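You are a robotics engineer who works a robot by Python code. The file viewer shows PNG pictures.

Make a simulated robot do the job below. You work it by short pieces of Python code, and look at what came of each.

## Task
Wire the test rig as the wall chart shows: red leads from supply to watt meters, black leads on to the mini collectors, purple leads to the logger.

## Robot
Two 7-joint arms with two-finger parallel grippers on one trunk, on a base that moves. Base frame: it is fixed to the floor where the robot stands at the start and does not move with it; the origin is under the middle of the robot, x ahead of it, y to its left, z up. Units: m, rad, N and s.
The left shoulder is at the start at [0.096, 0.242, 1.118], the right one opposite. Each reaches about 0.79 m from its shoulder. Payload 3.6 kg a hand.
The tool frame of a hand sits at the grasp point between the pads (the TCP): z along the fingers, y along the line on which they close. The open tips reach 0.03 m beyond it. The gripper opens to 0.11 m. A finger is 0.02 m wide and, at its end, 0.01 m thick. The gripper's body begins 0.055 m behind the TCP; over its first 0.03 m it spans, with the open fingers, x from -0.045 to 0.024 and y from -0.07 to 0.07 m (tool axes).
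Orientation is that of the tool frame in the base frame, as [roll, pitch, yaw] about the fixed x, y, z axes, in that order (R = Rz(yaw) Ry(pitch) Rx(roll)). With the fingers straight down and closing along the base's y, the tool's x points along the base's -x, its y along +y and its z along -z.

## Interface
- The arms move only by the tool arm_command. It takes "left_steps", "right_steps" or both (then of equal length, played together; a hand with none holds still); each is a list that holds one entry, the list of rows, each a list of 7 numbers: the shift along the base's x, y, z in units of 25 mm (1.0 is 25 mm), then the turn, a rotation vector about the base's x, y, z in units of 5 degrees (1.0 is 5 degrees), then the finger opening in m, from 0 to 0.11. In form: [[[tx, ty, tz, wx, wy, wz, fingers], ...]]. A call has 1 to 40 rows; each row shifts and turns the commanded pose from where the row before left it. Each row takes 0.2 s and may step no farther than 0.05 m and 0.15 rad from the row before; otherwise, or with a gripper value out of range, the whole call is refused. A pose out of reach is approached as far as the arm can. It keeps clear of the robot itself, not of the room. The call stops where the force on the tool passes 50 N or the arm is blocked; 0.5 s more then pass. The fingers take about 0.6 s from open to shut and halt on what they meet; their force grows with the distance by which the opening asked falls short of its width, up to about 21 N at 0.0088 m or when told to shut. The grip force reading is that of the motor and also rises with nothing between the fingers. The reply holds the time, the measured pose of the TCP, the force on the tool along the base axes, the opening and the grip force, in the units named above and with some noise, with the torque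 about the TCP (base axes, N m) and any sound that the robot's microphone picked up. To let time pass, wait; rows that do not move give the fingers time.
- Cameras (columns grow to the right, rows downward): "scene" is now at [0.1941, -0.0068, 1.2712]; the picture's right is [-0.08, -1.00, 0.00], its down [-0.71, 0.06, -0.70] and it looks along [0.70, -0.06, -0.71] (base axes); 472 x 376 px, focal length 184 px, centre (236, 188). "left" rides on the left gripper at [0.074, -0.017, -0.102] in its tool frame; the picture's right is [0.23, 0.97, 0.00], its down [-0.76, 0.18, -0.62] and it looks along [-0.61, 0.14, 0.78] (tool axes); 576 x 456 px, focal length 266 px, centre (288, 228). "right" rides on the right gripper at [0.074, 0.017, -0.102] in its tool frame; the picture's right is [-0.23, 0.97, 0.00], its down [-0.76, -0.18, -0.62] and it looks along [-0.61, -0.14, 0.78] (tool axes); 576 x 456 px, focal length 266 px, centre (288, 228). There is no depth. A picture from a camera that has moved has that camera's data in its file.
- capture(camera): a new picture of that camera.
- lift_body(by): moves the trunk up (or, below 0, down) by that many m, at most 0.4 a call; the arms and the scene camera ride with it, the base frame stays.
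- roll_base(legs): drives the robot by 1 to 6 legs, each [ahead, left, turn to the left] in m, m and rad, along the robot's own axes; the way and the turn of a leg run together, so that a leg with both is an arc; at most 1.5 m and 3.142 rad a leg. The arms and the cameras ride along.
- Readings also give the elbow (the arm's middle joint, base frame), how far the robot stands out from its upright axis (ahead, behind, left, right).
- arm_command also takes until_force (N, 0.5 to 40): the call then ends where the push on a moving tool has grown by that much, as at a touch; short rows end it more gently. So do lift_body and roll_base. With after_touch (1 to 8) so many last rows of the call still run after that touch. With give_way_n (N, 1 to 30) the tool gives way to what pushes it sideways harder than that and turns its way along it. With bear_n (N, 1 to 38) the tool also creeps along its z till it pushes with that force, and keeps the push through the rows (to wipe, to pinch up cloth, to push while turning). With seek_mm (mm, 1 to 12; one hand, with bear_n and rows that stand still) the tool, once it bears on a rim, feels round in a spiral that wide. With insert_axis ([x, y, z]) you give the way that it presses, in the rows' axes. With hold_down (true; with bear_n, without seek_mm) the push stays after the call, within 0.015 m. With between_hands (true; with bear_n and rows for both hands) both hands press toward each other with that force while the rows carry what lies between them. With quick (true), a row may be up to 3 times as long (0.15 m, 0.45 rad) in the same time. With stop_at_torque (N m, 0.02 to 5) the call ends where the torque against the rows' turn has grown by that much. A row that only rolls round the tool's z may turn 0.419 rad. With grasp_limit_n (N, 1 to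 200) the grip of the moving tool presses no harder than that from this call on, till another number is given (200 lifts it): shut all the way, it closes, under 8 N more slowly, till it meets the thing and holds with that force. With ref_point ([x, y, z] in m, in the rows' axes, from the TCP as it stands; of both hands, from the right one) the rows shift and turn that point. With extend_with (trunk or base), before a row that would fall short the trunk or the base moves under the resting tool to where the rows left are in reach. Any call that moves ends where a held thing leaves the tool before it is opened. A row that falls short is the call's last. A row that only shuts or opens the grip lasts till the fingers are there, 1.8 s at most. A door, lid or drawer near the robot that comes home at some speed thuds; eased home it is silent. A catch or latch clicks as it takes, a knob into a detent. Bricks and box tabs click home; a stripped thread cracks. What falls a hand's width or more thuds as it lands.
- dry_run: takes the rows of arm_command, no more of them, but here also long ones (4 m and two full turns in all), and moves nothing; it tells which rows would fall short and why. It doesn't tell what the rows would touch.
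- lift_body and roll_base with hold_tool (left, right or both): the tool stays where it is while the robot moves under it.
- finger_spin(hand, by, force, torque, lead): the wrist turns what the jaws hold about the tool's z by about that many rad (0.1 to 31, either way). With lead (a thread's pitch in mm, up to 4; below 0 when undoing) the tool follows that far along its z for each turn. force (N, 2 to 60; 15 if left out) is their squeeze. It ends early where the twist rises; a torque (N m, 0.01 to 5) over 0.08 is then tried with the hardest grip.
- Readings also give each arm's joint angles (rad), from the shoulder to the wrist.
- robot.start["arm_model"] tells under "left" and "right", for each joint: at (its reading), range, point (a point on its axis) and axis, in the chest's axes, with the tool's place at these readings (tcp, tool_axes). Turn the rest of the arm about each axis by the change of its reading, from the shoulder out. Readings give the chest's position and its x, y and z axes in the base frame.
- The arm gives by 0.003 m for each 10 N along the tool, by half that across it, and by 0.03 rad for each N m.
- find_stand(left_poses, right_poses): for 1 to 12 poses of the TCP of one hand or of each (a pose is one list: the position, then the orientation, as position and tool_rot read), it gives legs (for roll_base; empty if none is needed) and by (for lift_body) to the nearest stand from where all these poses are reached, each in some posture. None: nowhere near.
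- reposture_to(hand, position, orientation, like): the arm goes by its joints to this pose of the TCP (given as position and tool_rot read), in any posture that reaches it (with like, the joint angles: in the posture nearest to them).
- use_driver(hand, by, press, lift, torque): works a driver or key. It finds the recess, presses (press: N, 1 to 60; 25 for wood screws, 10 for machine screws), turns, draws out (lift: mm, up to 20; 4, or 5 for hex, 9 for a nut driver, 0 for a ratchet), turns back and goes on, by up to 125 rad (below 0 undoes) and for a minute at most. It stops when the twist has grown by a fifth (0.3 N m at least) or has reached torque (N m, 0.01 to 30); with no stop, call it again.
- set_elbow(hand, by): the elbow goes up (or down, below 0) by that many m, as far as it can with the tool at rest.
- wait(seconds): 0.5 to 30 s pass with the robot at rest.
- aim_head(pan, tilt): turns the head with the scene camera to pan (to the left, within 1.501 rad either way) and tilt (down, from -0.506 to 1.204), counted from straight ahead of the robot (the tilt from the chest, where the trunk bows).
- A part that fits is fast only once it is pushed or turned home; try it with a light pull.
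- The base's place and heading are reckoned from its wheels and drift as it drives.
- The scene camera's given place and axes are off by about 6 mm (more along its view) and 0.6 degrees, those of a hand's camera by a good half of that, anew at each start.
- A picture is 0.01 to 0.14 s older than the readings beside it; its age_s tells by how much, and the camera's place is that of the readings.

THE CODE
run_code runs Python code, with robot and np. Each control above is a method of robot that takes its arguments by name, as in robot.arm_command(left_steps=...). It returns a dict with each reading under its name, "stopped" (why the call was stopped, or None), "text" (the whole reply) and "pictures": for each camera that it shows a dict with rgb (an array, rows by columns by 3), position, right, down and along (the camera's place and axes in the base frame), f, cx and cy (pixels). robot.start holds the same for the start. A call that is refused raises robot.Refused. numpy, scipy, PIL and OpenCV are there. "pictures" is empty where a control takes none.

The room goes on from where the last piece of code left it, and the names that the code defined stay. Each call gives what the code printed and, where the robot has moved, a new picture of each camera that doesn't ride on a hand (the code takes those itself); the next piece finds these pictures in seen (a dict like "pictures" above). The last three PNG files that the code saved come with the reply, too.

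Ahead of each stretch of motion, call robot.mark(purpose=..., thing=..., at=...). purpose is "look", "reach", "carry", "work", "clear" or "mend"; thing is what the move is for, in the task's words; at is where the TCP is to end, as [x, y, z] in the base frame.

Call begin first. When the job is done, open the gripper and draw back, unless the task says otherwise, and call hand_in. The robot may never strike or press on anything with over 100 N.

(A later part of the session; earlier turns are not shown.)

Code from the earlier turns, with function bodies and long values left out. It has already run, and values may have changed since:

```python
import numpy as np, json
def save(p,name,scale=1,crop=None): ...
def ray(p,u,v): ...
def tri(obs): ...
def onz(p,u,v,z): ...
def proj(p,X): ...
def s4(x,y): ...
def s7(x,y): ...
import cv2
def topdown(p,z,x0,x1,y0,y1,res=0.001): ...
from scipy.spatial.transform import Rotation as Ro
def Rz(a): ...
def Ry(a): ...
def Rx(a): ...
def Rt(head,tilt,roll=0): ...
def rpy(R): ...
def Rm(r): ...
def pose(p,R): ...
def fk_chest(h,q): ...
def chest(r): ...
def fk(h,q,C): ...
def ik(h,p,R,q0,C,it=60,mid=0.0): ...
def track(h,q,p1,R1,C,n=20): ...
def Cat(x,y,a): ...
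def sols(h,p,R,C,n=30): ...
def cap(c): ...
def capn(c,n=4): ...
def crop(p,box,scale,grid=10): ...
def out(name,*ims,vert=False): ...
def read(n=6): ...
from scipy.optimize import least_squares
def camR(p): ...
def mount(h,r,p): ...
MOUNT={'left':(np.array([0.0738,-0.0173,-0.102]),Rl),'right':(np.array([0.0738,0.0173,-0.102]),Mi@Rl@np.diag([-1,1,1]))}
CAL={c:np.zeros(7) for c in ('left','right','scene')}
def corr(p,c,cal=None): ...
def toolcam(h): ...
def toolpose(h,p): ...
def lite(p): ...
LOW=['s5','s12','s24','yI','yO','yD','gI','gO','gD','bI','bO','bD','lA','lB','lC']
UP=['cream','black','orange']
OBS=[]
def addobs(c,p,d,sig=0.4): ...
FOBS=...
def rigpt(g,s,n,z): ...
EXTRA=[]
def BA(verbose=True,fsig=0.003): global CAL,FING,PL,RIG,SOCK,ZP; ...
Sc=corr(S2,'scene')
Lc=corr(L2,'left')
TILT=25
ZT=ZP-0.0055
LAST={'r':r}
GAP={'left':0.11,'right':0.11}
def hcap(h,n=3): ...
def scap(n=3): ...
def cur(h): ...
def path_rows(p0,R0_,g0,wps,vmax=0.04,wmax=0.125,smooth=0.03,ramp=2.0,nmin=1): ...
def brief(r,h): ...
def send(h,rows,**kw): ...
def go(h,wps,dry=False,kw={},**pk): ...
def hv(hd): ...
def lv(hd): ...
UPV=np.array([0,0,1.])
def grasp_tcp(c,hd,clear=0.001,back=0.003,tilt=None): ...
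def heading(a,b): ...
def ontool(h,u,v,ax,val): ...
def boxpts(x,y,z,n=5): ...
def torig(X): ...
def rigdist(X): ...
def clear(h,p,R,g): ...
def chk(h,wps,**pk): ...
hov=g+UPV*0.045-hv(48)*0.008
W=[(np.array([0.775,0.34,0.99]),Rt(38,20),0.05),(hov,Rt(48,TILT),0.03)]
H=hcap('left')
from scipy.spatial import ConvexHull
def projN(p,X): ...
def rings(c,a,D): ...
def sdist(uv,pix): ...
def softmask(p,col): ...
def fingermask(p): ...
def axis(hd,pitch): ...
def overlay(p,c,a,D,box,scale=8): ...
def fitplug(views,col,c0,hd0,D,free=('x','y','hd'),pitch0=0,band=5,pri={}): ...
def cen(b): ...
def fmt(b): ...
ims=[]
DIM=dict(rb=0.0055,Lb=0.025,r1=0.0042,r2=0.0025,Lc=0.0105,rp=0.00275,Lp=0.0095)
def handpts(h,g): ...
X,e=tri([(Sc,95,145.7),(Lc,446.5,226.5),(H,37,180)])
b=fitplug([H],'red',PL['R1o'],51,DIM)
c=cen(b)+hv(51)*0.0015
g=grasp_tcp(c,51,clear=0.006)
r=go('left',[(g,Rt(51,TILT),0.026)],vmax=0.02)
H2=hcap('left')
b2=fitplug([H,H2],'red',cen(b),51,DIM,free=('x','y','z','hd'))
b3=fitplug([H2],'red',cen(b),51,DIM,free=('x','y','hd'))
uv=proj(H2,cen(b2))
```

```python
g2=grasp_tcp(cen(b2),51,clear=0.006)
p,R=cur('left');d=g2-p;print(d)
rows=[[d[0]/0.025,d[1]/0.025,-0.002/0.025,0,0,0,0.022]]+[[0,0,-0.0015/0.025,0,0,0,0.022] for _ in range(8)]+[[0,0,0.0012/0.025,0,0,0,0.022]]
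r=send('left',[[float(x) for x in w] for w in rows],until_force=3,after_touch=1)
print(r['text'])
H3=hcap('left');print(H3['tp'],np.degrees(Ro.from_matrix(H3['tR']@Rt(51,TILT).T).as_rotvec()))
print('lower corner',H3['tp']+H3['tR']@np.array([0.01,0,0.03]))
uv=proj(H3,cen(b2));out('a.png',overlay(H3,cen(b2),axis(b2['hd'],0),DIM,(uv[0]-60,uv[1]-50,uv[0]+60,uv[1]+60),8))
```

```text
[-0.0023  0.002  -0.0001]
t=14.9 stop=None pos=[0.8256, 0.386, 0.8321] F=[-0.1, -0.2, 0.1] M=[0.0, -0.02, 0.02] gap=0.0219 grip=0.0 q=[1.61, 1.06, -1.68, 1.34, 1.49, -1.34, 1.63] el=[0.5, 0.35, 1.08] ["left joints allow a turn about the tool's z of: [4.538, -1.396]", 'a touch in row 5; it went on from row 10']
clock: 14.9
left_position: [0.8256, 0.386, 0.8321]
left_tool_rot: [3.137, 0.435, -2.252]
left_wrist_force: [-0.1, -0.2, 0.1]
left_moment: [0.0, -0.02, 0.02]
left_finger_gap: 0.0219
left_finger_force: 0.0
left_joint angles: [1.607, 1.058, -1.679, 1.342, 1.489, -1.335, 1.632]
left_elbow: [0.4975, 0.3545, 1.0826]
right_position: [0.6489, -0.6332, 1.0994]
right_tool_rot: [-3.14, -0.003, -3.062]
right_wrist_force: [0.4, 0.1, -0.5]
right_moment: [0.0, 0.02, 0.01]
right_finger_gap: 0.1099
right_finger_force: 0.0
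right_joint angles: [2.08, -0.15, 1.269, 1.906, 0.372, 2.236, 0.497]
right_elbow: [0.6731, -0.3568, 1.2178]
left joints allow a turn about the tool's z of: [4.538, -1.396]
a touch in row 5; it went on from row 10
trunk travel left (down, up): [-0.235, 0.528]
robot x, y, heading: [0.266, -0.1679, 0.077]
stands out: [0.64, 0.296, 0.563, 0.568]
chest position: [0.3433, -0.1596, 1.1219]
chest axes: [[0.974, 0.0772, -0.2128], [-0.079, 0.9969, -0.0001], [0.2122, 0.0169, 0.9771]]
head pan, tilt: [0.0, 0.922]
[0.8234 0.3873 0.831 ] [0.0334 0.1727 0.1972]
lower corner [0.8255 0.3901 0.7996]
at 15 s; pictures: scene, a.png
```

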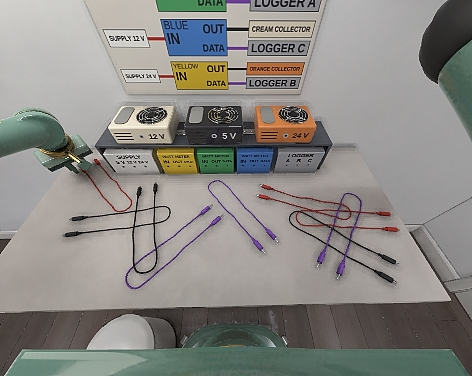

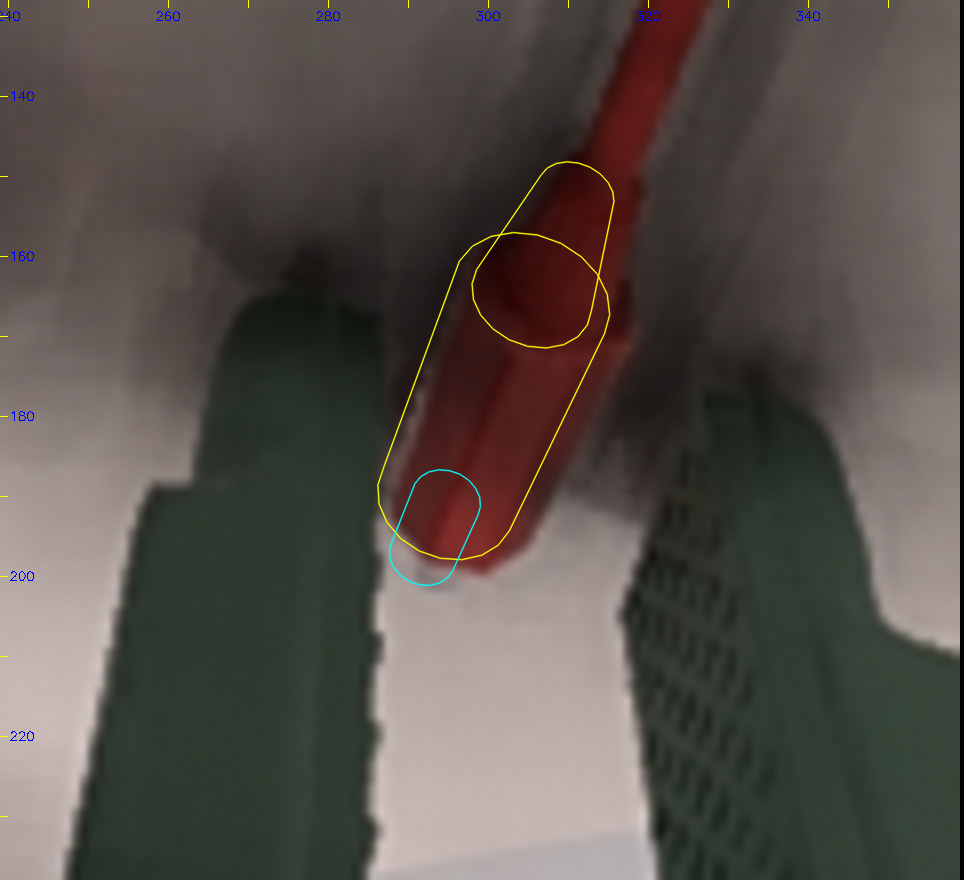

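```python
ZT=0.7985;ZP=ZT+0.0055
b=fitplug([H3],'red',np.r_[cen(b2)[:2]-hv(51)[:2]*0.008,0.7996+0.0043],51,DIM);print(fmt(b))
b_=fitplug([H3],'red',cen(b),51,DIM,free=('x','y','hd','rb','Lb'));print(fmt(b_))
d=grasp_tcp(cen(b),51)-H3['tp'];print('along,lat',d@hv(51),d@lv(51))
uv=proj(H3,cen(b));out('a.png',overlay(H3,cen(b),axis(b['hd'],0),DIM,(uv[0]-60,uv[1]-50,uv[0]+60,uv[1]+60),8))
for HH in (H,H2):
    print(fmt(fitplug([HH],'red',cen(b),51,DIM,free=('x','y','hd','rb','Lb'))))
```

```text
{'x': 0.8277, 'y': 0.3899, 'z': 0.8039, 'hd': 52.0144, 'pitch': 0.0, 'rb': 0.0055, 'Lb': 0.025, 'r1': 0.0042, 'r2': 0.0025, 'Lc': 0.0105, 'rp': 0.0027, 'Lp': 0.0095, 'rms': 0.2043}
{'x': 0.8278, 'y': 0.3899, 'z': 0.8039, 'hd': 51.8232, 'pitch': 0.0, 'rb': 0.0051, 'Lb': 0.0253, 'r1': 0.0042, 'r2': 0.0025, 'Lc': 0.0105, 'rp': 0.0027, 'Lp': 0.0095, 'rms': 0.164}
along,lat -0.007533786922973225 -0.0017484359349146735
{'x': 0.8295, 'y': 0.3911, 'z': 0.8039, 'hd': 51.4945, 'pitch': 0.0, 'rb': 0.0054, 'Lb': 0.0249, 'r1': 0.0042, 'r2': 0.0025, 'Lc': 0.0105, 'rp': 0.0027, 'Lp': 0.0095, 'rms': 0.0856}
{'x': 0.8291, 'y': 0.3887, 'z': 0.8039, 'hd': 51.3857, 'pitch': 0.0, 'rb': 0.005, 'Lb': 0.0253, 'r1': 0.0042, 'r2': 0.0025, 'Lc': 0.0105, 'rp': 0.0027, 'Lp': 0.0095, 'rms': 0.1639}
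at 15 s; pictures: a.png
```

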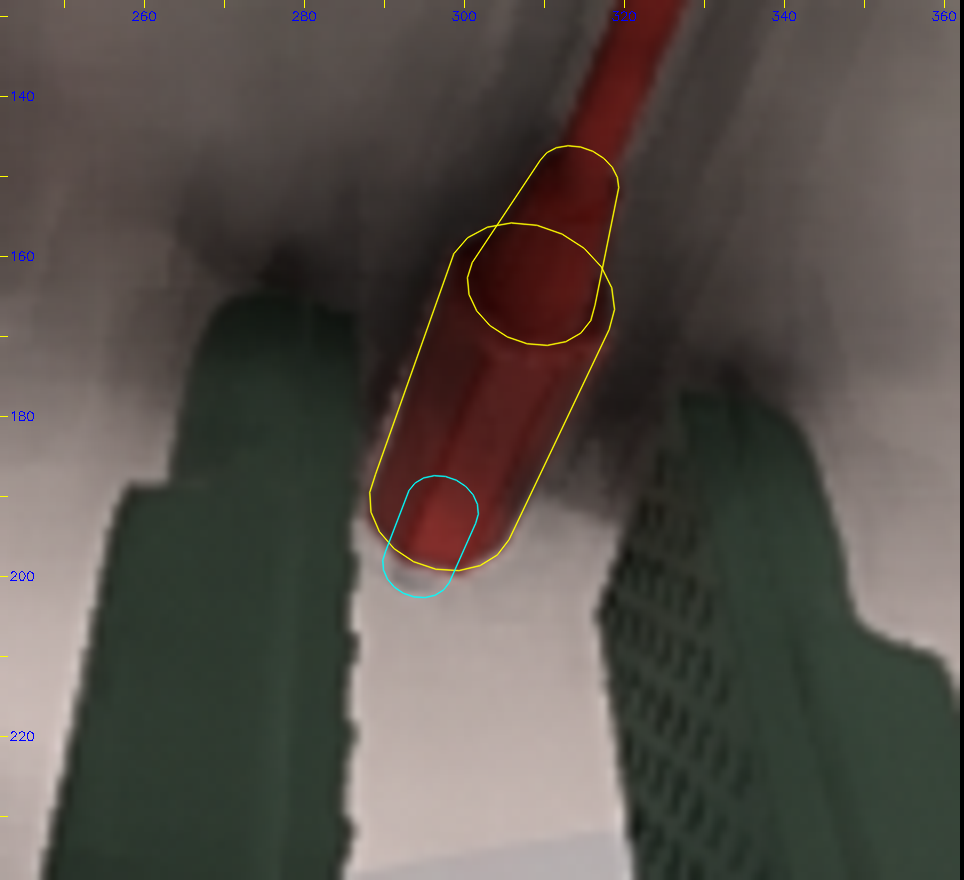

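```python
def row(d=(0,0,0),w=(0,0,0),g=0): return [float(x) for x in np.r_[np.array(d)/0.025,np.array(w)/5,g]]
dd=hv(51)*(-0.007)+lv(51)*(-0.0015)
r=send('left',[row(dd*0.5,g=0.022),row(dd*0.5,g=0.02),row(g=0.0),row(g=0.0)])
H4=hcap('left')
def softmask(p,col):
    im=np.asarray(p['rgb'],float)+1;R_,G_,B_=im[...,0],im[...,1],im[...,2]
    if col=='red': return np.clip(((R_-G_)/(R_+G_)-0.12)/0.32,0,1)
    if col=='purple': return np.clip(((B_-G_)/(B_+G_)-0.04)/0.26,0,1)
b=fitplug([H4],'red',cen(b),51,DIM,free=('x','y','hd','pitch'),pri={'pitch':3});print(fmt(b))
print('tool frame',H4['tR'].T@(cen(b)-H4['tp']))
uv=proj(H4,cen(b));box=(uv[0]-40,uv[1]-50,uv[0]+40,uv[1]+50);out('a.png',overlay(H4,cen(b),axis(b['hd'],b['pitch']),DIM,box,8),crop(dict(H4,rgb=H4['rgb']*1.8),box,8))
```

```text
t=16.2 stop=None pos=[0.8208, 0.3815, 0.832] F=[0.8, -0.1, 0.8] M=[0.01, -0.01, 0.0] gap=0.0102 grip=21.0 q=[1.61, 1.07, -1.68, 1.38, 1.48, -1.35, 1.66] el=[0.49, 0.36, 1.08] ["left joints allow a turn about the tool's z of: [4.538, -1.222]"]
{'x': 0.8263, 'y': 0.3901, 'z': 0.8039, 'hd': 49.693, 'pitch': 0.5535, 'rb': 0.0055, 'Lb': 0.025, 'r1': 0.0042, 'r2': 0.0025, 'Lc': 0.0105, 'rp': 0.0027, 'Lp': 0.0095, 'rms': 0.2507}
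tool frame [ 0.0021 -0.0003  0.0306]
at 16 s; pictures: scene, a.png
```

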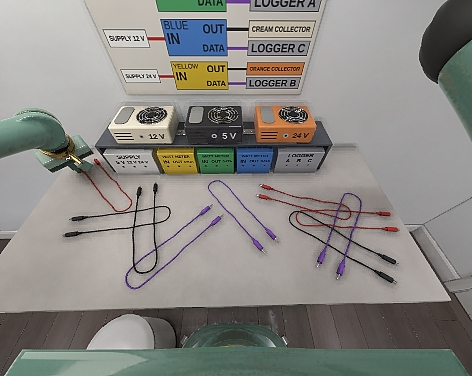

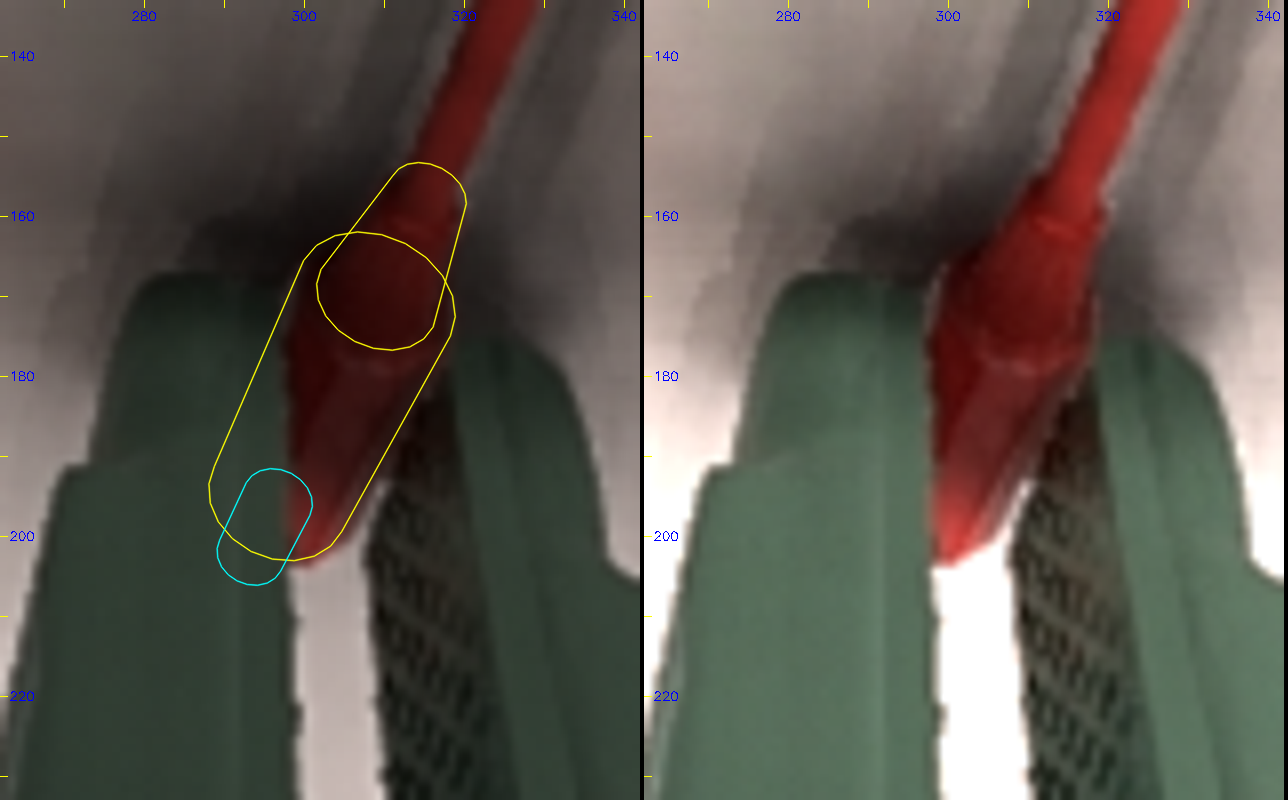

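```python
EST={}
def meas(h):
    p,R=cur(h);r=LAST['r'];p2=np.array(r[h+'_position']);R2_=Rm(r[h+'_tool_rot'])
    return (p+p2)/2,Ro.from_matrix([R,R2_]).mean().as_matrix()
def send(h,rows,gain=0.4,**kw):
    hit=False
    for i in range(0,len(rows),40):
        r=robot.arm_command(**{h+'_steps':[rows[i:i+40]]},**kw);LAST['r']=r
        if r['stopped'] or 'touch in row' in r['text'] or 'bear_n' in kw: hit=True;break
    GAP[h]=rows[-1][6];brief(r,h)
    pm,Rm_=meas(h)
    if h in EST and not hit:
        p,R=EST[h]
        for w in rows: p=p+np.array(w[:3])*0.025;R=Ro.from_rotvec(np.radians(np.array(w[3:6])*5)).as_matrix()@R
        e=pm-p;er=Ro.from_matrix(Rm_@R.T).as_rotvec();print('  track err mm',np.round(e*1000,1),'deg',np.round(np.degrees(er),2))
        if np.linalg.norm(e)>0.006: gain=1
        EST[h]=(p+gain*e,Ro.from_rotvec(er*gain).as_matrix()@R)
    else: EST[h]=(pm,Rm_)
    return r
def go(h,wps,kw={},tail=[],**pk):
    p0,R0_=EST[h];return send(h,path_rows(p0,R0_,GAP[h],wps,**pk)+tail,**kw)
def chk(h,wps,**pk):
    p,R=EST[h];rows=path_rows(p,R,GAP[h],wps,**pk);cs=[]
    for w in rows:
        p=p+np.array(w[:3])*0.025;R=Ro.from_rotvec(np.radians(np.array(w[3:6])*5)).as_matrix()@R;cs.append(clear(h,p,R,max(w[6],0.011)))
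    t=robot.dry_run(**{h+'_steps':[rows[:40]]})['text'];m=np.min(cs,0)
    print('rows',len(rows),'min clear body/finger-rig, body/finger-table',m,'|',t)
    return t.startswith('every row') and m[0]>0.004 and m[1]>0.001
EST['left']=meas('left');EST['right']=meas('right')
def RH(): return float(np.degrees(RIG[2]))
def ins_tcp(sock,tip,gap=0.0,up=0.0,lat=0.0):
    hd=RH();return np.array(sock)-hv(hd)*(tip[0]+gap)-lv(hd)*(tip[1]-lat)-UPV*(tip[2]-up)
TIP=np.array([0.033,0,-0.0275])
pre=ins_tcp(SOCK['s24'],TIP,gap=0.022,up=0.024)
p0=EST['left'][0]
W=[(p0+UPV*0.03-hv(51)*0.008,Rt(50,TILT),0,0.025),(np.array([0.765,0.31,0.905]),Rt(28,TILT),0),(pre+[-0.015,0.03,0.015],Rt(RH()+2,TILT),0),(pre,Rt(RH(),TILT),0,0.02)]
if chk('left',W):
    robot.mark(purpose="carry",thing="first red lead, plug to supply 24 V",at=ins_tcp(SOCK['s24'],TIP,-0.0095).tolist())
    r=go('left',W)
    H5=hcap('left');save(H5,'l.png',2)
    print({k:np.round(proj(H5,SOCK[k]),1) for k in LOW[:7]})
    out('a.png',crop(H5,(160,90,440,230),5))
```

```text
rows 12 min clear body/finger-rig, body/finger-table [0.0095 0.0322 0.0766 0.0073] | every row is in reach
t=18.9 stop=None pos=[0.7763, 0.1596, 0.8864] F=[0.4, -0.4, 0.1] M=[0.01, 0.03, -0.02] gap=0.0102 grip=21.2 q=[1.66, 1.07, -1.62, 2.03, 1.49, -1.45, 1.5] el=[0.49, 0.36, 1.1] ["left joints allow a turn about the tool's z of: [4.538, -1.396]"]
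  track err mm [1.3 1.  0.1] deg [-0.49  0.33 -0.08]
{'s5': array([374.5, 210.1]), 's12': array([333.4, 201.2]), 's24': array([290.4, 191.8]), 'yI': array([195.1, 171.2]), 'yO': array([145.2, 160.4]), 'yD': array([ 92.8, 149. ]), 'gI': array([ 12.8, 131.7])}
at 19 s; pictures: scene, l.png, a.png
```

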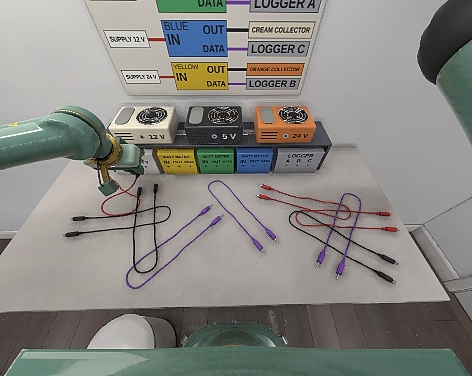

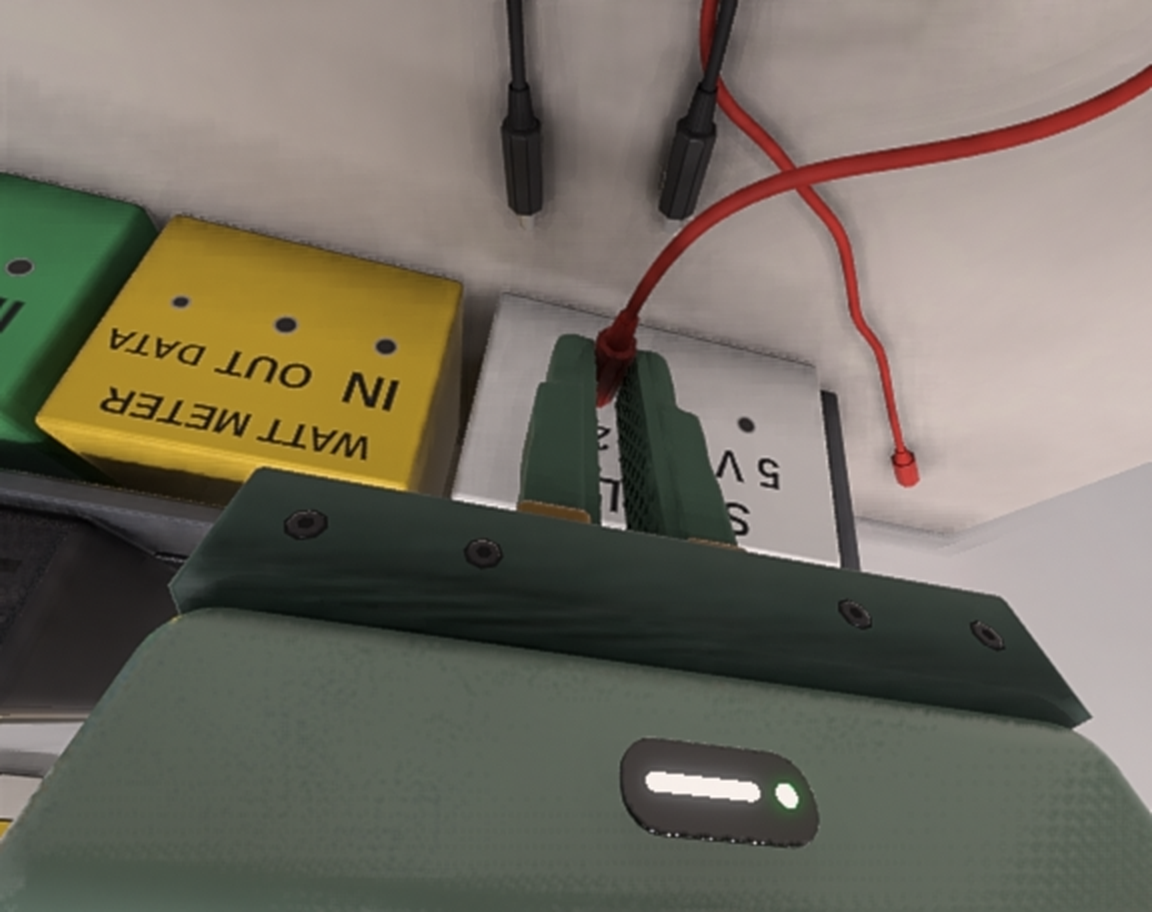

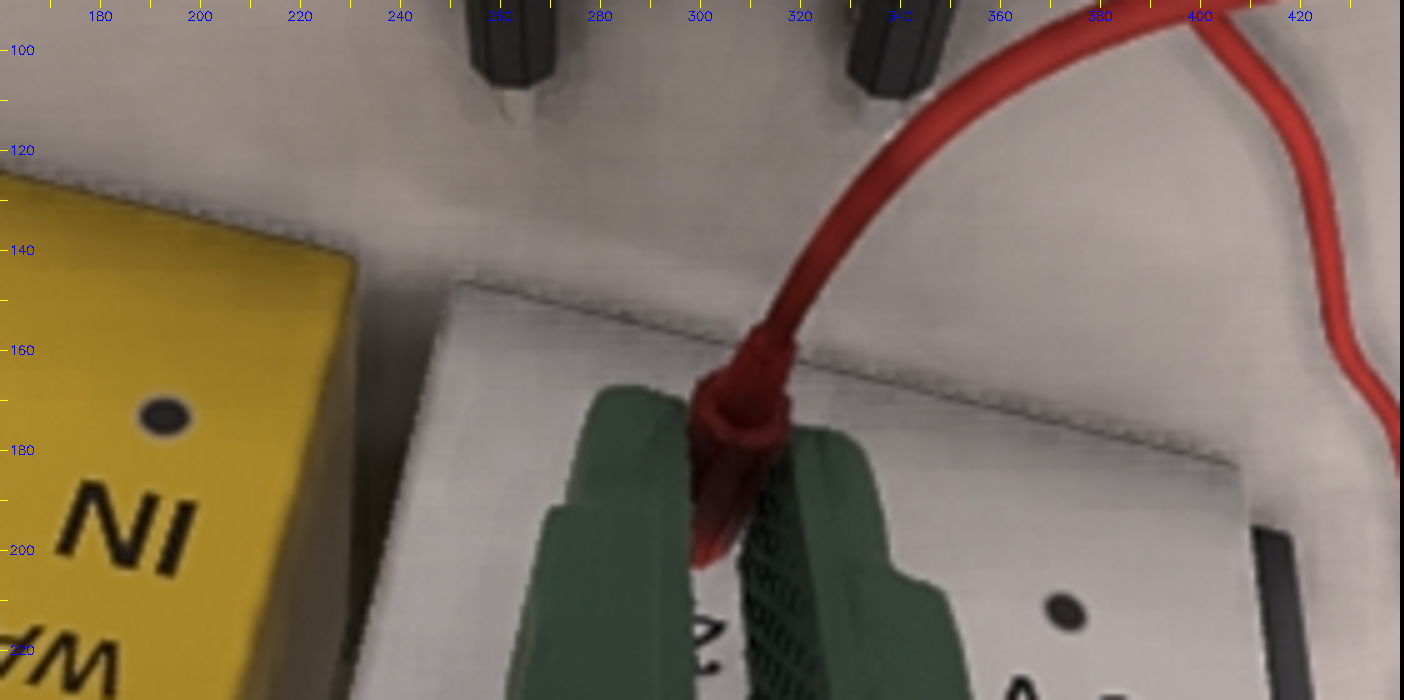

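```python
def findsock(p,k,off=(0,0),rad=9):
    uv=proj(p,SOCK[k])+np.array(off);g=np.asarray(p['rgb'],float).mean(2)
    if not(8<uv[0]<g.shape[1]-8 and 8<uv[1]<g.shape[0]-8): return None
    x0,y0=max(0,int(uv[0])-rad-5),max(0,int(uv[1])-rad-5);w=g[y0:int(uv[1])+rad+6,x0:int(uv[0])+rad+6]
    rgb=np.asarray(p['rgb'],float)[y0:y0+w.shape[0],x0:x0+w.shape[1]]
    z=(SOCK[k]-p['position'])@p['along'];rr=(0.002 if k[0]=='l' or k[-1]=='D' else 0.003)
    a=RIG[2];th=np.linspace(0,2*np.pi,24,endpoint=False)
    E=projN(p,SOCK[k]+rr*(np.outer(np.cos(th),lv(RH()))+np.outer(np.sin(th),UPV)))-proj(p,SOCK[k])
    U,V=np.meshgrid(np.arange(w.shape[1])+x0+0.5,np.arange(w.shape[0])+y0+0.5);pix=np.c_[U.ravel(),V.ravel()]
    eq=ConvexHull(E).equations;sd=lambda c:((pix-c)@eq[:,:2].T+eq[:,2]).max(1);wv=w.ravel()
    def score(c):
        d=sd(c);a_=np.clip(0.5-d/1.2,0,1);b_=np.clip(0.5-(d-1.5)/1.2,0,1)-a_
        return (a_@wv)/max(a_.sum(),1e-6)-(b_@wv)/max(b_.sum(),1e-6)
    cs=[uv+np.array([i,j]) for i in range(-rad+2,rad-1) for j in range(-rad+2,rad-1)];c=min(cs,key=score)
    from scipy.optimize import minimize
    so=minimize(score,c,method='Nelder-Mead',options=dict(xatol=0.03,initial_simplex=[c,c+[0.7,0],c+[0,0.7]]))
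    return so.x,-so.fun
def showsocks(p,d,name='a.png',scale=6):
    ims=[]
    for k,uv in d.items():
        box=(int(uv[0])-13,int(uv[1])-13,int(uv[0])+13,int(uv[1])+13);im=crop(p,box,scale,0)
        cv2.drawMarker(im,tuple(np.round((np.array(uv)-box[:2])*scale-0.5).astype(int).tolist()),(255,0,255),cv2.MARKER_CROSS,12,1);cv2.putText(im,k,(2,14),0,0.5,(0,255,255),1);ims.append(im)
    if name: out(name,*ims)
    return np.hstack(ims)
d5={k:findsock(H5,k)[0] for k in ('s5','yI','yO','yD','gI')};print(d5);showsocks(H5,d5)
FOBS+=[('left',1,-0.01515,(279,165.3)),('left',1,0.01515,(334.2,178.3)),('left',-1,0.01515,(323.5,205.3))]
addobs('left',H5['raw'],d5,0.3)
addobs('left',H['raw'],{k:proj(H,cen(fitplug([H],'red',PL[k],51,DIM))) for k in ('R1o','R1i')},0.5)
VIEW={}
def BA(verbose=True,fsig=0.002):
    global CAL,SOCK,PL,RIG,FING,VIEW
    plugs=sorted({o[2] for o in OBS if o[2] not in LOW+UP});n0=48+2*len(plugs)
    vs={}
    for o in OBS: vs.setdefault((o[0],o[1]['position'].tobytes()),[]).append(o)
    keys=list(vs);pre=[(k[0],vs[k][0][1],camR(vs[k][0][1]),[o[2] for o in vs[k]],np.array([o[3] for o in vs[k]]),np.array([o[4] for o in vs[k]])[:,None]) for k in keys]
    def unpack(x):
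        cal={c:x[7*i:7*i+7] for i,c in enumerate(('left','right','scene'))}
        g=x[21:24];zs,zu,nu,zp,w,zt=x[24:30];s=x[30:48]
        lm={k:rigpt(g,s[i],0,zs) for i,k in enumerate(LOW)}
        lm.update({k:rigpt(g,s[15+i],nu,zu) for i,k in enumerate(UP)})
        for i,k in enumerate(plugs): lm[k]=np.r_[x[48+2*i:50+2*i],zp]
        return cal,lm,w,zt
    TC={h:toolcam(h) for h in ('left','right')}
    def res(x):
        cal,lm,w,zt=unpack(x);R=[];V=x[n0:].reshape(-1,6);RV=Ro.from_rotvec(V[:,3:]).as_matrix();RC={c:Ro.from_rotvec(cal[c][3:6]).as_matrix() for c in cal}
        for i,(c,p,Rc,ks,uv,sig) in enumerate(pre):
            D=(np.array([lm[k] for k in ks])-(p['position']+V[i,:3]+Rc@cal[c][:3]))@(RV[i]@Rc@RC[c])
            R.append(((D[:,:2]/D[:,2:]*p['f']*(1+cal[c][6])+[p['cx'],p['cy']]-uv)/sig).ravel())
        cc={h:corr(TC[h],h,cal[h]) for h in TC}
        for h,sx,y,uv in FOBS: R.append((proj(cc[h],[sx*w,y,zt])-uv)/0.6)
        for c in cal:
            m=1 if c=='scene' else 0.7
            R.append(cal[c]/np.array([0.005*m,0.005*m,0.008*m,0.007*m,0.007*m,0.007*m,fsig]))
        R.append([(w-0.01)/0.001,(zt-0.03)/0.0005,x[30+7]/1e-4,(x[27]-ZP)/0.0008])
        s=x[30:45].reshape(5,3);d=np.diff(s,axis=1);R.append((d-d.mean()).ravel()/0.0001)
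        R.append((V/np.array([0.0008]*3+[0.0015]*3)).ravel())
        for f in EXTRA: R.append(f(x,lm))
        return np.concatenate(R)
    x0=np.r_[CAL['left'],CAL['right'],CAL['scene'],RIG,SOCK['gO'][2],SOCK['black'][2],0.019,ZP,0.01,0.03,[torig(SOCK[k])[0] for k in LOW+UP],np.zeros(2*len(plugs)+6*len(keys))]
    for i,k in enumerate(plugs):
        o=[o for o in OBS if o[2]==k][0];x0[48+2*i:50+2*i]=onz(o[1],*o[3],0.805)[:2]
    so=least_squares(res,x0,x_scale=0.01,loss='soft_l1',f_scale=2,max_nfev=30)
    x=so.x;CAL,lm,w,zt=unpack(x);SOCK={k:lm[k] for k in LOW+UP};PL={k:lm[k] for k in plugs};RIG=x[21:24];FING=(w,zt)
    VIEW={k:x[n0+6*i:n0+6*i+6] for i,k in enumerate(keys)}
    sd=np.sqrt(np.diag(np.linalg.inv(so.jac.T@so.jac)))
    if verbose:
        print('rms',np.sqrt(np.mean(so.fun**2)),'rig,zs,zu,nu,zp,w,zt',x[21:30],'sd',sd[21:30]);print('s',x[30:48])
        for i,c in enumerate(CAL): print(c,CAL[c],'sd',sd[7*i:7*i+7])
        oo=[o for k in keys for o in vs[k]];rr=so.fun[:2*len(OBS)].reshape(-1,2)
        print('big',[(o[0],o[2],np.round(e*o[4],1).tolist()) for o,e in zip(oo,rr) if np.abs(e).max()>2.2])
        print('fing',np.round(so.fun[2*len(OBS):2*len(OBS)+2*len(FOBS)]*0.6,1));print('last view',VIEW[keys[-1]])
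    return x
x=BA()
RL=Rt(0,TILT)
def levelcam(h,p):
    c=corr(toolcam(h),h);q=dict(c,rgb=p['rgb'])
    for k in ('position','right','down','along'): q[k]=RL@c[k]
    return q
Hl=levelcam('left',H5)
for fr in (('x','z'),('x','z','pitch'),('x','y','z','hd','pitch')):
    b=fitplug([Hl],'red',[0.011,0,-0.0275],0,DIM,free=fr);print(fmt(b))
b=fitplug([Hl],'red',[0.011,0,-0.0275],0,DIM,free=('x','z'))
box=(275,140,335,220);out('b.png',overlay(dict(Hl,rgb=Hl['rgb']*1.5),cen(b),axis(b['hd'],b['pitch']),DIM,box,10),crop(dict(Hl,rgb=Hl['rgb']*2),box,10),crop(dict(rgb=np.repeat(softmask(Hl,'red')[...,None],3,2)*255),box,10))
```

```text
{'s5': array([373.2587, 212.4997]), 'yI': array([192.9906, 173.4471]), 'yO': array([143.0278, 162.4887]), 'yD': array([ 90.4792, 151.072 ]), 'gI': array([  9.8239, 133.5547])}
rms 0.5782518638573917 rig,zs,zu,nu,zp,w,zt [ 0.8514 -0.0576  0.0996  0.8365  0.9348  0.0191  0.8039  0.0096  0.0299] sd [0.001  0.0007 0.0024 0.001  0.0019 0.0017 0.0007 0.0001 0.0005]
s [ 0.2897  0.2556  0.2215  0.1512  0.1171  0.083   0.0341 -0.     -0.0341
 -0.083  -0.1171 -0.1511 -0.2209 -0.255  -0.289   0.2002 -0.0002 -0.1997]
left [-0.0082  0.0006 -0.003   0.0004  0.0012 -0.0084 -0.0009] sd [0.0004 0.0006 0.0007 0.0035 0.0024 0.002  0.002 ]
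right [ 0.0018  0.0007  0.0034  0.002   0.0009 -0.0026 -0.    ] sd [0.0005 0.0007 0.0006 0.0039 0.0029 0.0021 0.002 ]
scene [-0.0021  0.0021  0.0041 -0.0026  0.0042 -0.0054  0.0001] sd [0.0021 0.0026 0.0017 0.0046 0.003  0.0023 0.002 ]
big []
fing [ 0.2  0.3  0.2 -2.   1.4 -1.1 -0.5  0.5 -0.  -0.  -0.   0.1  0.3  0.2
 -0.4 -0.3  1.3  1.  -1.3 -0.2 -1.3  0.6]
last view [ 0.0007 -0.0003  0.0002 -0.0001 -0.0003 -0.0003]
{'x': 0.0137, 'y': 0.0, 'z': -0.0293, 'hd': 0.0, 'pitch': 0.0, 'rb': 0.0055, 'Lb': 0.025, 'r1': 0.0042, 'r2': 0.0025, 'Lc': 0.0105, 'rp': 0.0027, 'Lp': 0.0095, 'rms': 0.2339}
{'x': 0.0133, 'y': 0.0, 'z': -0.0293, 'hd': 0.0, 'pitch': -3.1301, 'rb': 0.0055, 'Lb': 0.025, 'r1': 0.0042, 'r2': 0.0025, 'Lc': 0.0105, 'rp': 0.0027, 'Lp': 0.0095, 'rms': 0.213}
{'x': 0.0178, 'y': 0.0011, 'z': -0.0329, 'hd': -0.7788, 'pitch': 0.7046, 'rb': 0.0055, 'Lb': 0.025, 'r1': 0.0042, 'r2': 0.0025, 'Lc': 0.0105, 'rp': 0.0027, 'Lp': 0.0095, 'rms': 0.2012}
at 19 s; pictures: a.png, b.png
```

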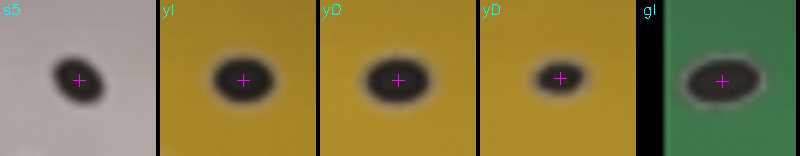

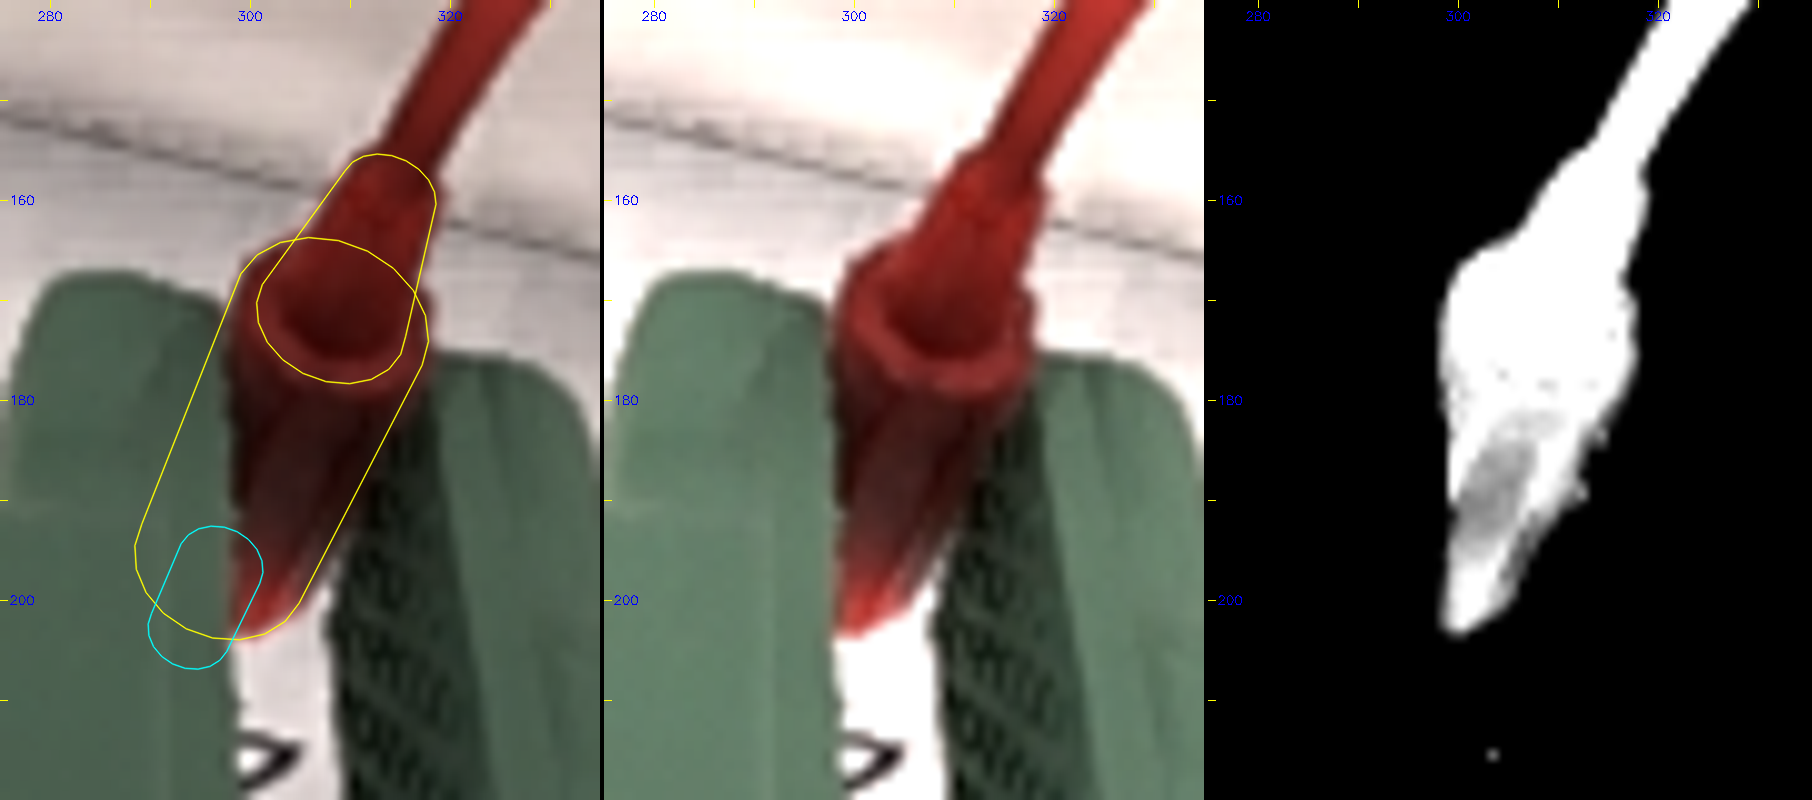

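```python
FOBS0=list(FOBS)
for go_ in (0.0,0.0006):
    FOBS=[(h,sx,y+np.sign(y)*go_,uv) for h,sx,y,uv in FOBS0]
    x=BA();Hl=levelcam('left',H5)
    print(fmt(fitplug([Hl],'red',[0.011,0,-0.0275],0,DIM,free=('x','z'))))
    print(fmt(fitplug([Hl],'red',[0.011,0,-0.0275],0,DIM,free=('x','y'))))
def viewtool(h,p):
    v=VIEW[(h,p['raw']['position'].tobytes())];raw=p['raw'];Rc=Ro.from_rotvec(v[3:]).as_matrix()@camR(raw)
    t,R=MOUNT[h];Rw=Rc@R.T;return raw['position']+v[:3]-Rw@t,Rw
print(viewtool('left',H5)[0],EST['left'][0],np.degrees(Ro.from_matrix(viewtool('left',H5)[1]@EST['left'][1].T).as_rotvec()))
```

```text
rms 0.5782518641021145 rig,zs,zu,nu,zp,w,zt [ 0.8514 -0.0576  0.0996  0.8365  0.9348  0.0191  0.8039  0.0096  0.0299] sd [0.001  0.0007 0.0024 0.001  0.0019 0.0017 0.0007 0.0001 0.0005]
s [ 0.2897  0.2556  0.2215  0.1512  0.1171  0.083   0.0341 -0.     -0.0341
 -0.083  -0.1171 -0.1511 -0.2209 -0.255  -0.289   0.2002 -0.0002 -0.1997]
left [-0.0082  0.0006 -0.003   0.0004  0.0012 -0.0084 -0.0009] sd [0.0004 0.0006 0.0007 0.0035 0.0024 0.002  0.002 ]
right [ 0.0018  0.0007  0.0034  0.002   0.0009 -0.0026 -0.    ] sd [0.0005 0.0007 0.0006 0.0039 0.0029 0.0021 0.002 ]
scene [-0.0021  0.0021  0.0041 -0.0026  0.0042 -0.0054  0.0001] sd [0.0021 0.0026 0.0017 0.0046 0.003  0.0023 0.002 ]
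big []
fing [ 0.2  0.3  0.2 -2.   1.4 -1.1 -0.5  0.5 -0.  -0.  -0.   0.1  0.3  0.2
 -0.4 -0.3  1.3  1.  -1.3 -0.2 -1.3  0.6]
last view [ 0.0007 -0.0003  0.0002 -0.0001 -0.0003 -0.0003]
{'x': 0.0137, 'y': 0.0, 'z': -0.0293, 'hd': 0.0, 'pitch': 0.0, 'rb': 0.0055, 'Lb': 0.025, 'r1': 0.0042, 'r2': 0.0025, 'Lc': 0.0105, 'rp': 0.0027, 'Lp': 0.0095, 'rms': 0.2339}
{'x': 0.0119, 'y': -0.0005, 'z': -0.0275, 'hd': 0.0, 'pitch': 0.0, 'rb': 0.0055, 'Lb': 0.025, 'r1': 0.0042, 'r2': 0.0025, 'Lc': 0.0105, 'rp': 0.0027, 'Lp': 0.0095, 'rms': 0.2549}
rms 0.5185706195615009 rig,zs,zu,nu,zp,w,zt [ 0.8505 -0.058   0.0992  0.8372  0.9352  0.0193  0.8042  0.0097  0.0301] sd [0.001  0.0007 0.0024 0.001  0.0019 0.0017 0.0007 0.0001 0.0005]
s [ 0.2897  0.2556  0.2216  0.1512  0.1171  0.083   0.0341  0.     -0.0341
 -0.083  -0.1171 -0.1511 -0.2208 -0.2549 -0.289   0.2003 -0.0002 -0.1998]
left [-0.0082  0.0008 -0.0045  0.0007  0.0012 -0.0082 -0.0005] sd [0.0004 0.0006 0.0007 0.0035 0.0024 0.002  0.0019]
right [ 0.0019  0.0009  0.002   0.0025  0.     -0.0031 -0.    ] sd [0.0005 0.0007 0.0006 0.0039 0.0029 0.0021 0.002 ]
scene [-0.0016  0.0027  0.0032 -0.0021  0.0039 -0.0052  0.    ] sd [0.0021 0.0026 0.0017 0.0046 0.003  0.0022 0.002 ]
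big []
fing [ 0.   0.3  0.1 -2.1  1.4 -1.2 -0.5  0.4 -0.  -0.  -0.   0.1  0.3  0.2
 -0.3 -0.2  0.5  0.8 -0.6 -0.1 -0.6  0.7]
last view [ 0.0005 -0.0001  0.0002  0.     -0.0003 -0.0002]
{'x': 0.0133, 'y': 0.0, 'z': -0.0292, 'hd': 0.0, 'pitch': 0.0, 'rb': 0.0055, 'Lb': 0.025, 'r1': 0.0042, 'r2': 0.0025, 'Lc': 0.0105, 'rp': 0.0027, 'Lp': 0.0095, 'rms': 0.2244}
{'x': 0.0114, 'y': -0.0005, 'z': -0.0275, 'hd': 0.0, 'pitch': 0.0, 'rb': 0.0055, 'Lb': 0.025, 'r1': 0.0042, 'r2': 0.0025, 'Lc': 0.0105, 'rp': 0.0027, 'Lp': 0.0095, 'rms': 0.2448}
[0.7762 0.1591 0.8856] [0.7757 0.1587 0.8863] [-0.3371  0.2893  0.0205]
at 19 s; pictures: none, as the robot has not moved
```

```python
TIP=np.array([0.0344,-0.0002,-0.0284])
pv,Rv=viewtool('left',H5);n=hv(RH())
tipw=pv+Rv@(RL.T@TIP);d=SOCK['s24']-n*0.005-tipw;print(d)
p0,R0_=EST['left']
r=go('left',[(p0+d,R0_,0)],vmax=0.012)
H6=hcap('left')
d6={k:findsock(H6,k)[0] for k in ('s5','yI','yO','yD')};showsocks(H6,d6)
addobs('left',H6['raw'],d6,0.3);x=BA(False)
pv,Rv=viewtool('left',H6);tipw=pv+Rv@(RL.T@TIP);e=torig(tipw)-torig(SOCK['s24']);print('tip - socket (s,n,z) mm',e*1000,VIEW[list(VIEW)[-1]],SOCK['s24'])
print(proj(corr(toolcam('left'),'left'),RL.T@TIP))
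save(H6,'l.png',2)
```

```text
[ 0.0134 -0.0001 -0.0197]
t=20.3 stop=None pos=[0.7902, 0.1592, 0.8661] F=[-0.5, -0.6, -0.5] M=[0.05, 0.0, -0.01] gap=0.0102 grip=20.8 q=[1.62, 1.03, -1.63, 1.96, 1.44, -1.4, 1.47] el=[0.51, 0.35, 1.09] ["left joints allow a turn about the tool's z of: [4.363, -1.396]"]
  track err mm [ 1.8  0.1 -1.1] deg [-0.34  0.14  0.04]
tip - socket (s,n,z) mm [-0.4792 -3.6075 -0.4153] [-0.0003  0.0003  0.0004 -0.0008 -0.0002  0.0006] [0.8288 0.1624 0.8371]
[293.6015 204.0773]
at 20 s; pictures: scene, a.png, l.png
```

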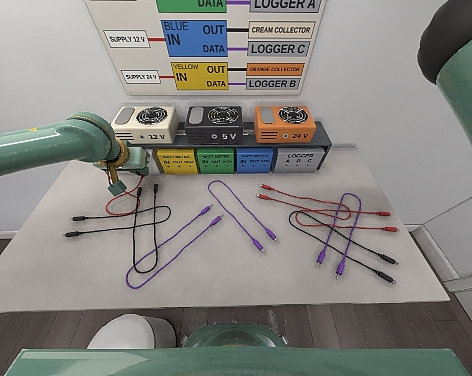

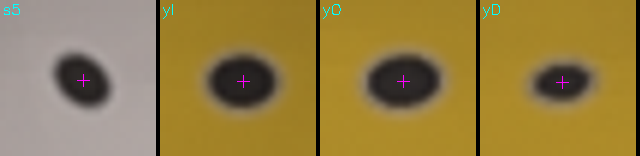

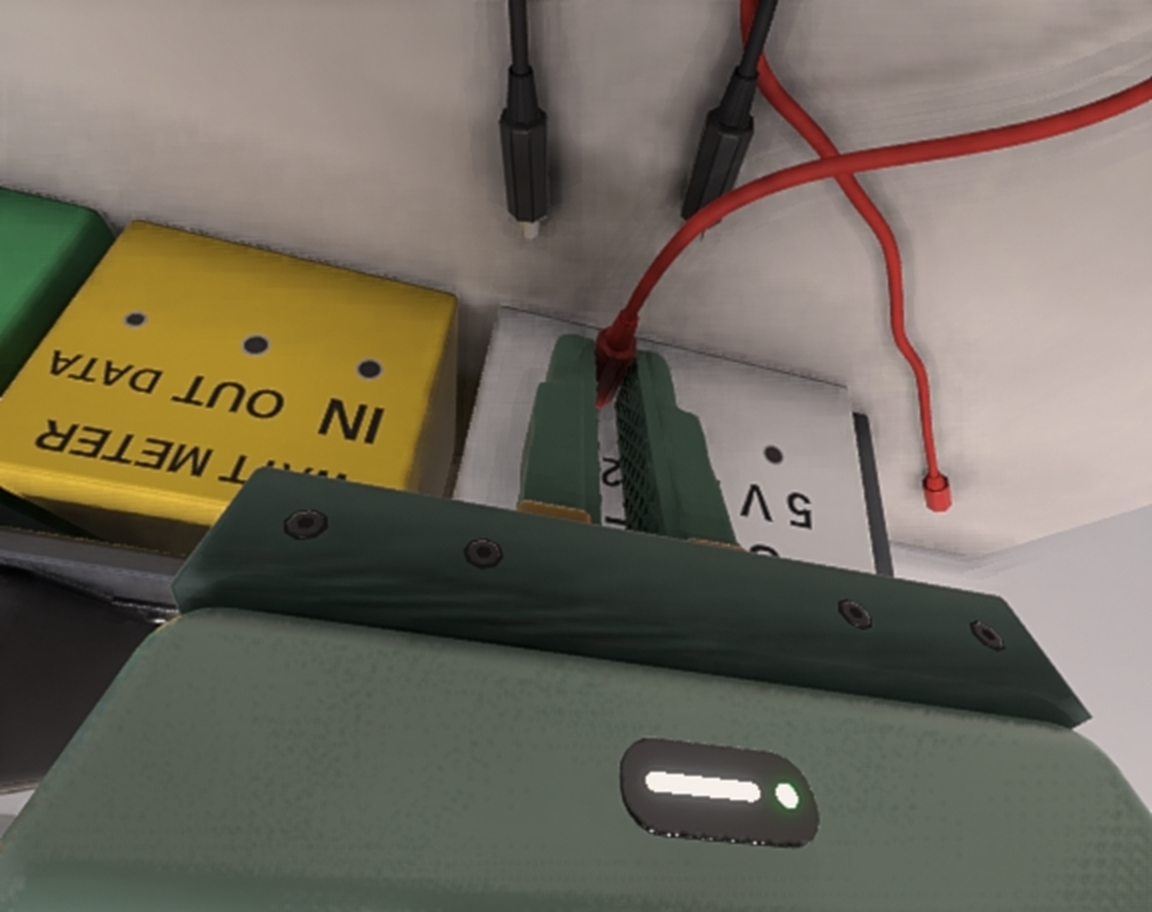

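```python
robot.mark(purpose="work",thing="first red lead, plug into supply 24 V",at=(EST['left'][0]+n*0.013).tolist())
rows=[row(n*0.001+lv(RH())*0.0004+UPV*0.0003)]+[row(n*0.0012) for _ in range(13)]
r=send('left',rows,until_force=8)
def locate(h,keys,show=False,add=True):
    p=hcap(h);d={}
    for k in keys:
        f=findsock(p,k)
        if f is not None and f[1]>12: d[k]=f[0]
    if show: showsocks(p,d)
    # pose-only fit
    raw=p['raw'];Rc=camR(raw)
    def cam(v):
        q=dict(raw);q['position']=raw['position']+v[:3];q['right'],q['down'],q['along']=(Ro.from_rotvec(v[3:]).as_matrix()@Rc).T;return q
    def res(v):
        q=corr(cam(v),h);return np.concatenate([(proj(q,SOCK[k])-d[k])/0.3 for k in d]+[v/np.array([DRIFT]*2+[0.001,0.0015,0.0015,DRIFT_A])])
    so=least_squares(res,np.zeros(6),x_scale=0.001,loss='soft_l1',f_scale=2);v=so.x
    print('  located by',list(d),'shift mm',np.round(v[:3]*1000,1),'mrad',np.round(v[3:]*1000,1),'res px',np.round(so.fun[:-6]*0.3,1))
    p['vp'],p['vR']=toolpose(h,cam(v));p['d']=d;p['v']=v
    return p
DRIFT=0.0012;DRIFT_A=0.0015
H7=locate('left',('s5','yI','yO','yD'))
tipw=H7['vp']+H7['vR']@(RL.T@TIP);print('tip - socket',(torig(tipw)-torig(SOCK['s24']))*1000)
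Hl=levelcam('left',H7);print(fmt(fitplug([Hl],'red',[0.011,0,-0.0275],0,DIM,free=('x','z'))))
out('a.png',crop(dict(H7,rgb=H7['rgb']*1.5),(240,130,380,250),8))
```

```text
t=23.2 stop=stopped in row 12 (left hand): the force on the tool changed by as much as was asked; the commanded pose now lies on the row's line, as far along as the tool got pos=[0.7979, 0.1582, 0.8676] F=[-1.4, 0.3, 1.1] M=[0.01, -0.04, -0.02] gap=0.0102 grip=21.3 q=[1.62, 1.01, -1.62, 1.92, 1.46, -1.4, 1.44] el=[0.51, 0.35, 1.09] ["left joints allow a turn about the tool's z of: [4.363, -1.571]", "stopped in row 12 (left hand): the force on the tool changed by as much as was asked; the commanded pose now lies on the row's line, as far along as the tool got"]
  located by ['s5', 'yI', 'yO', 'yD'] shift mm [-0.2  0.3 -0.4] mrad [-0.5  0.1  0.3] res px [-0.  -0.1  0.1  0.  -0.  -0.1 -0.1  0.1]
tip - socket [-0.7055  4.5536  0.1544]
{'x': 0.013, 'y': 0.0, 'z': -0.0291, 'hd': 0.0, 'pitch': 0.0, 'rb': 0.0055, 'Lb': 0.025, 'r1': 0.0042, 'r2': 0.0025, 'Lc': 0.0105, 'rp': 0.0027, 'Lp': 0.0095, 'rms': 0.2184}
at 23 s; pictures: scene, a.png
```

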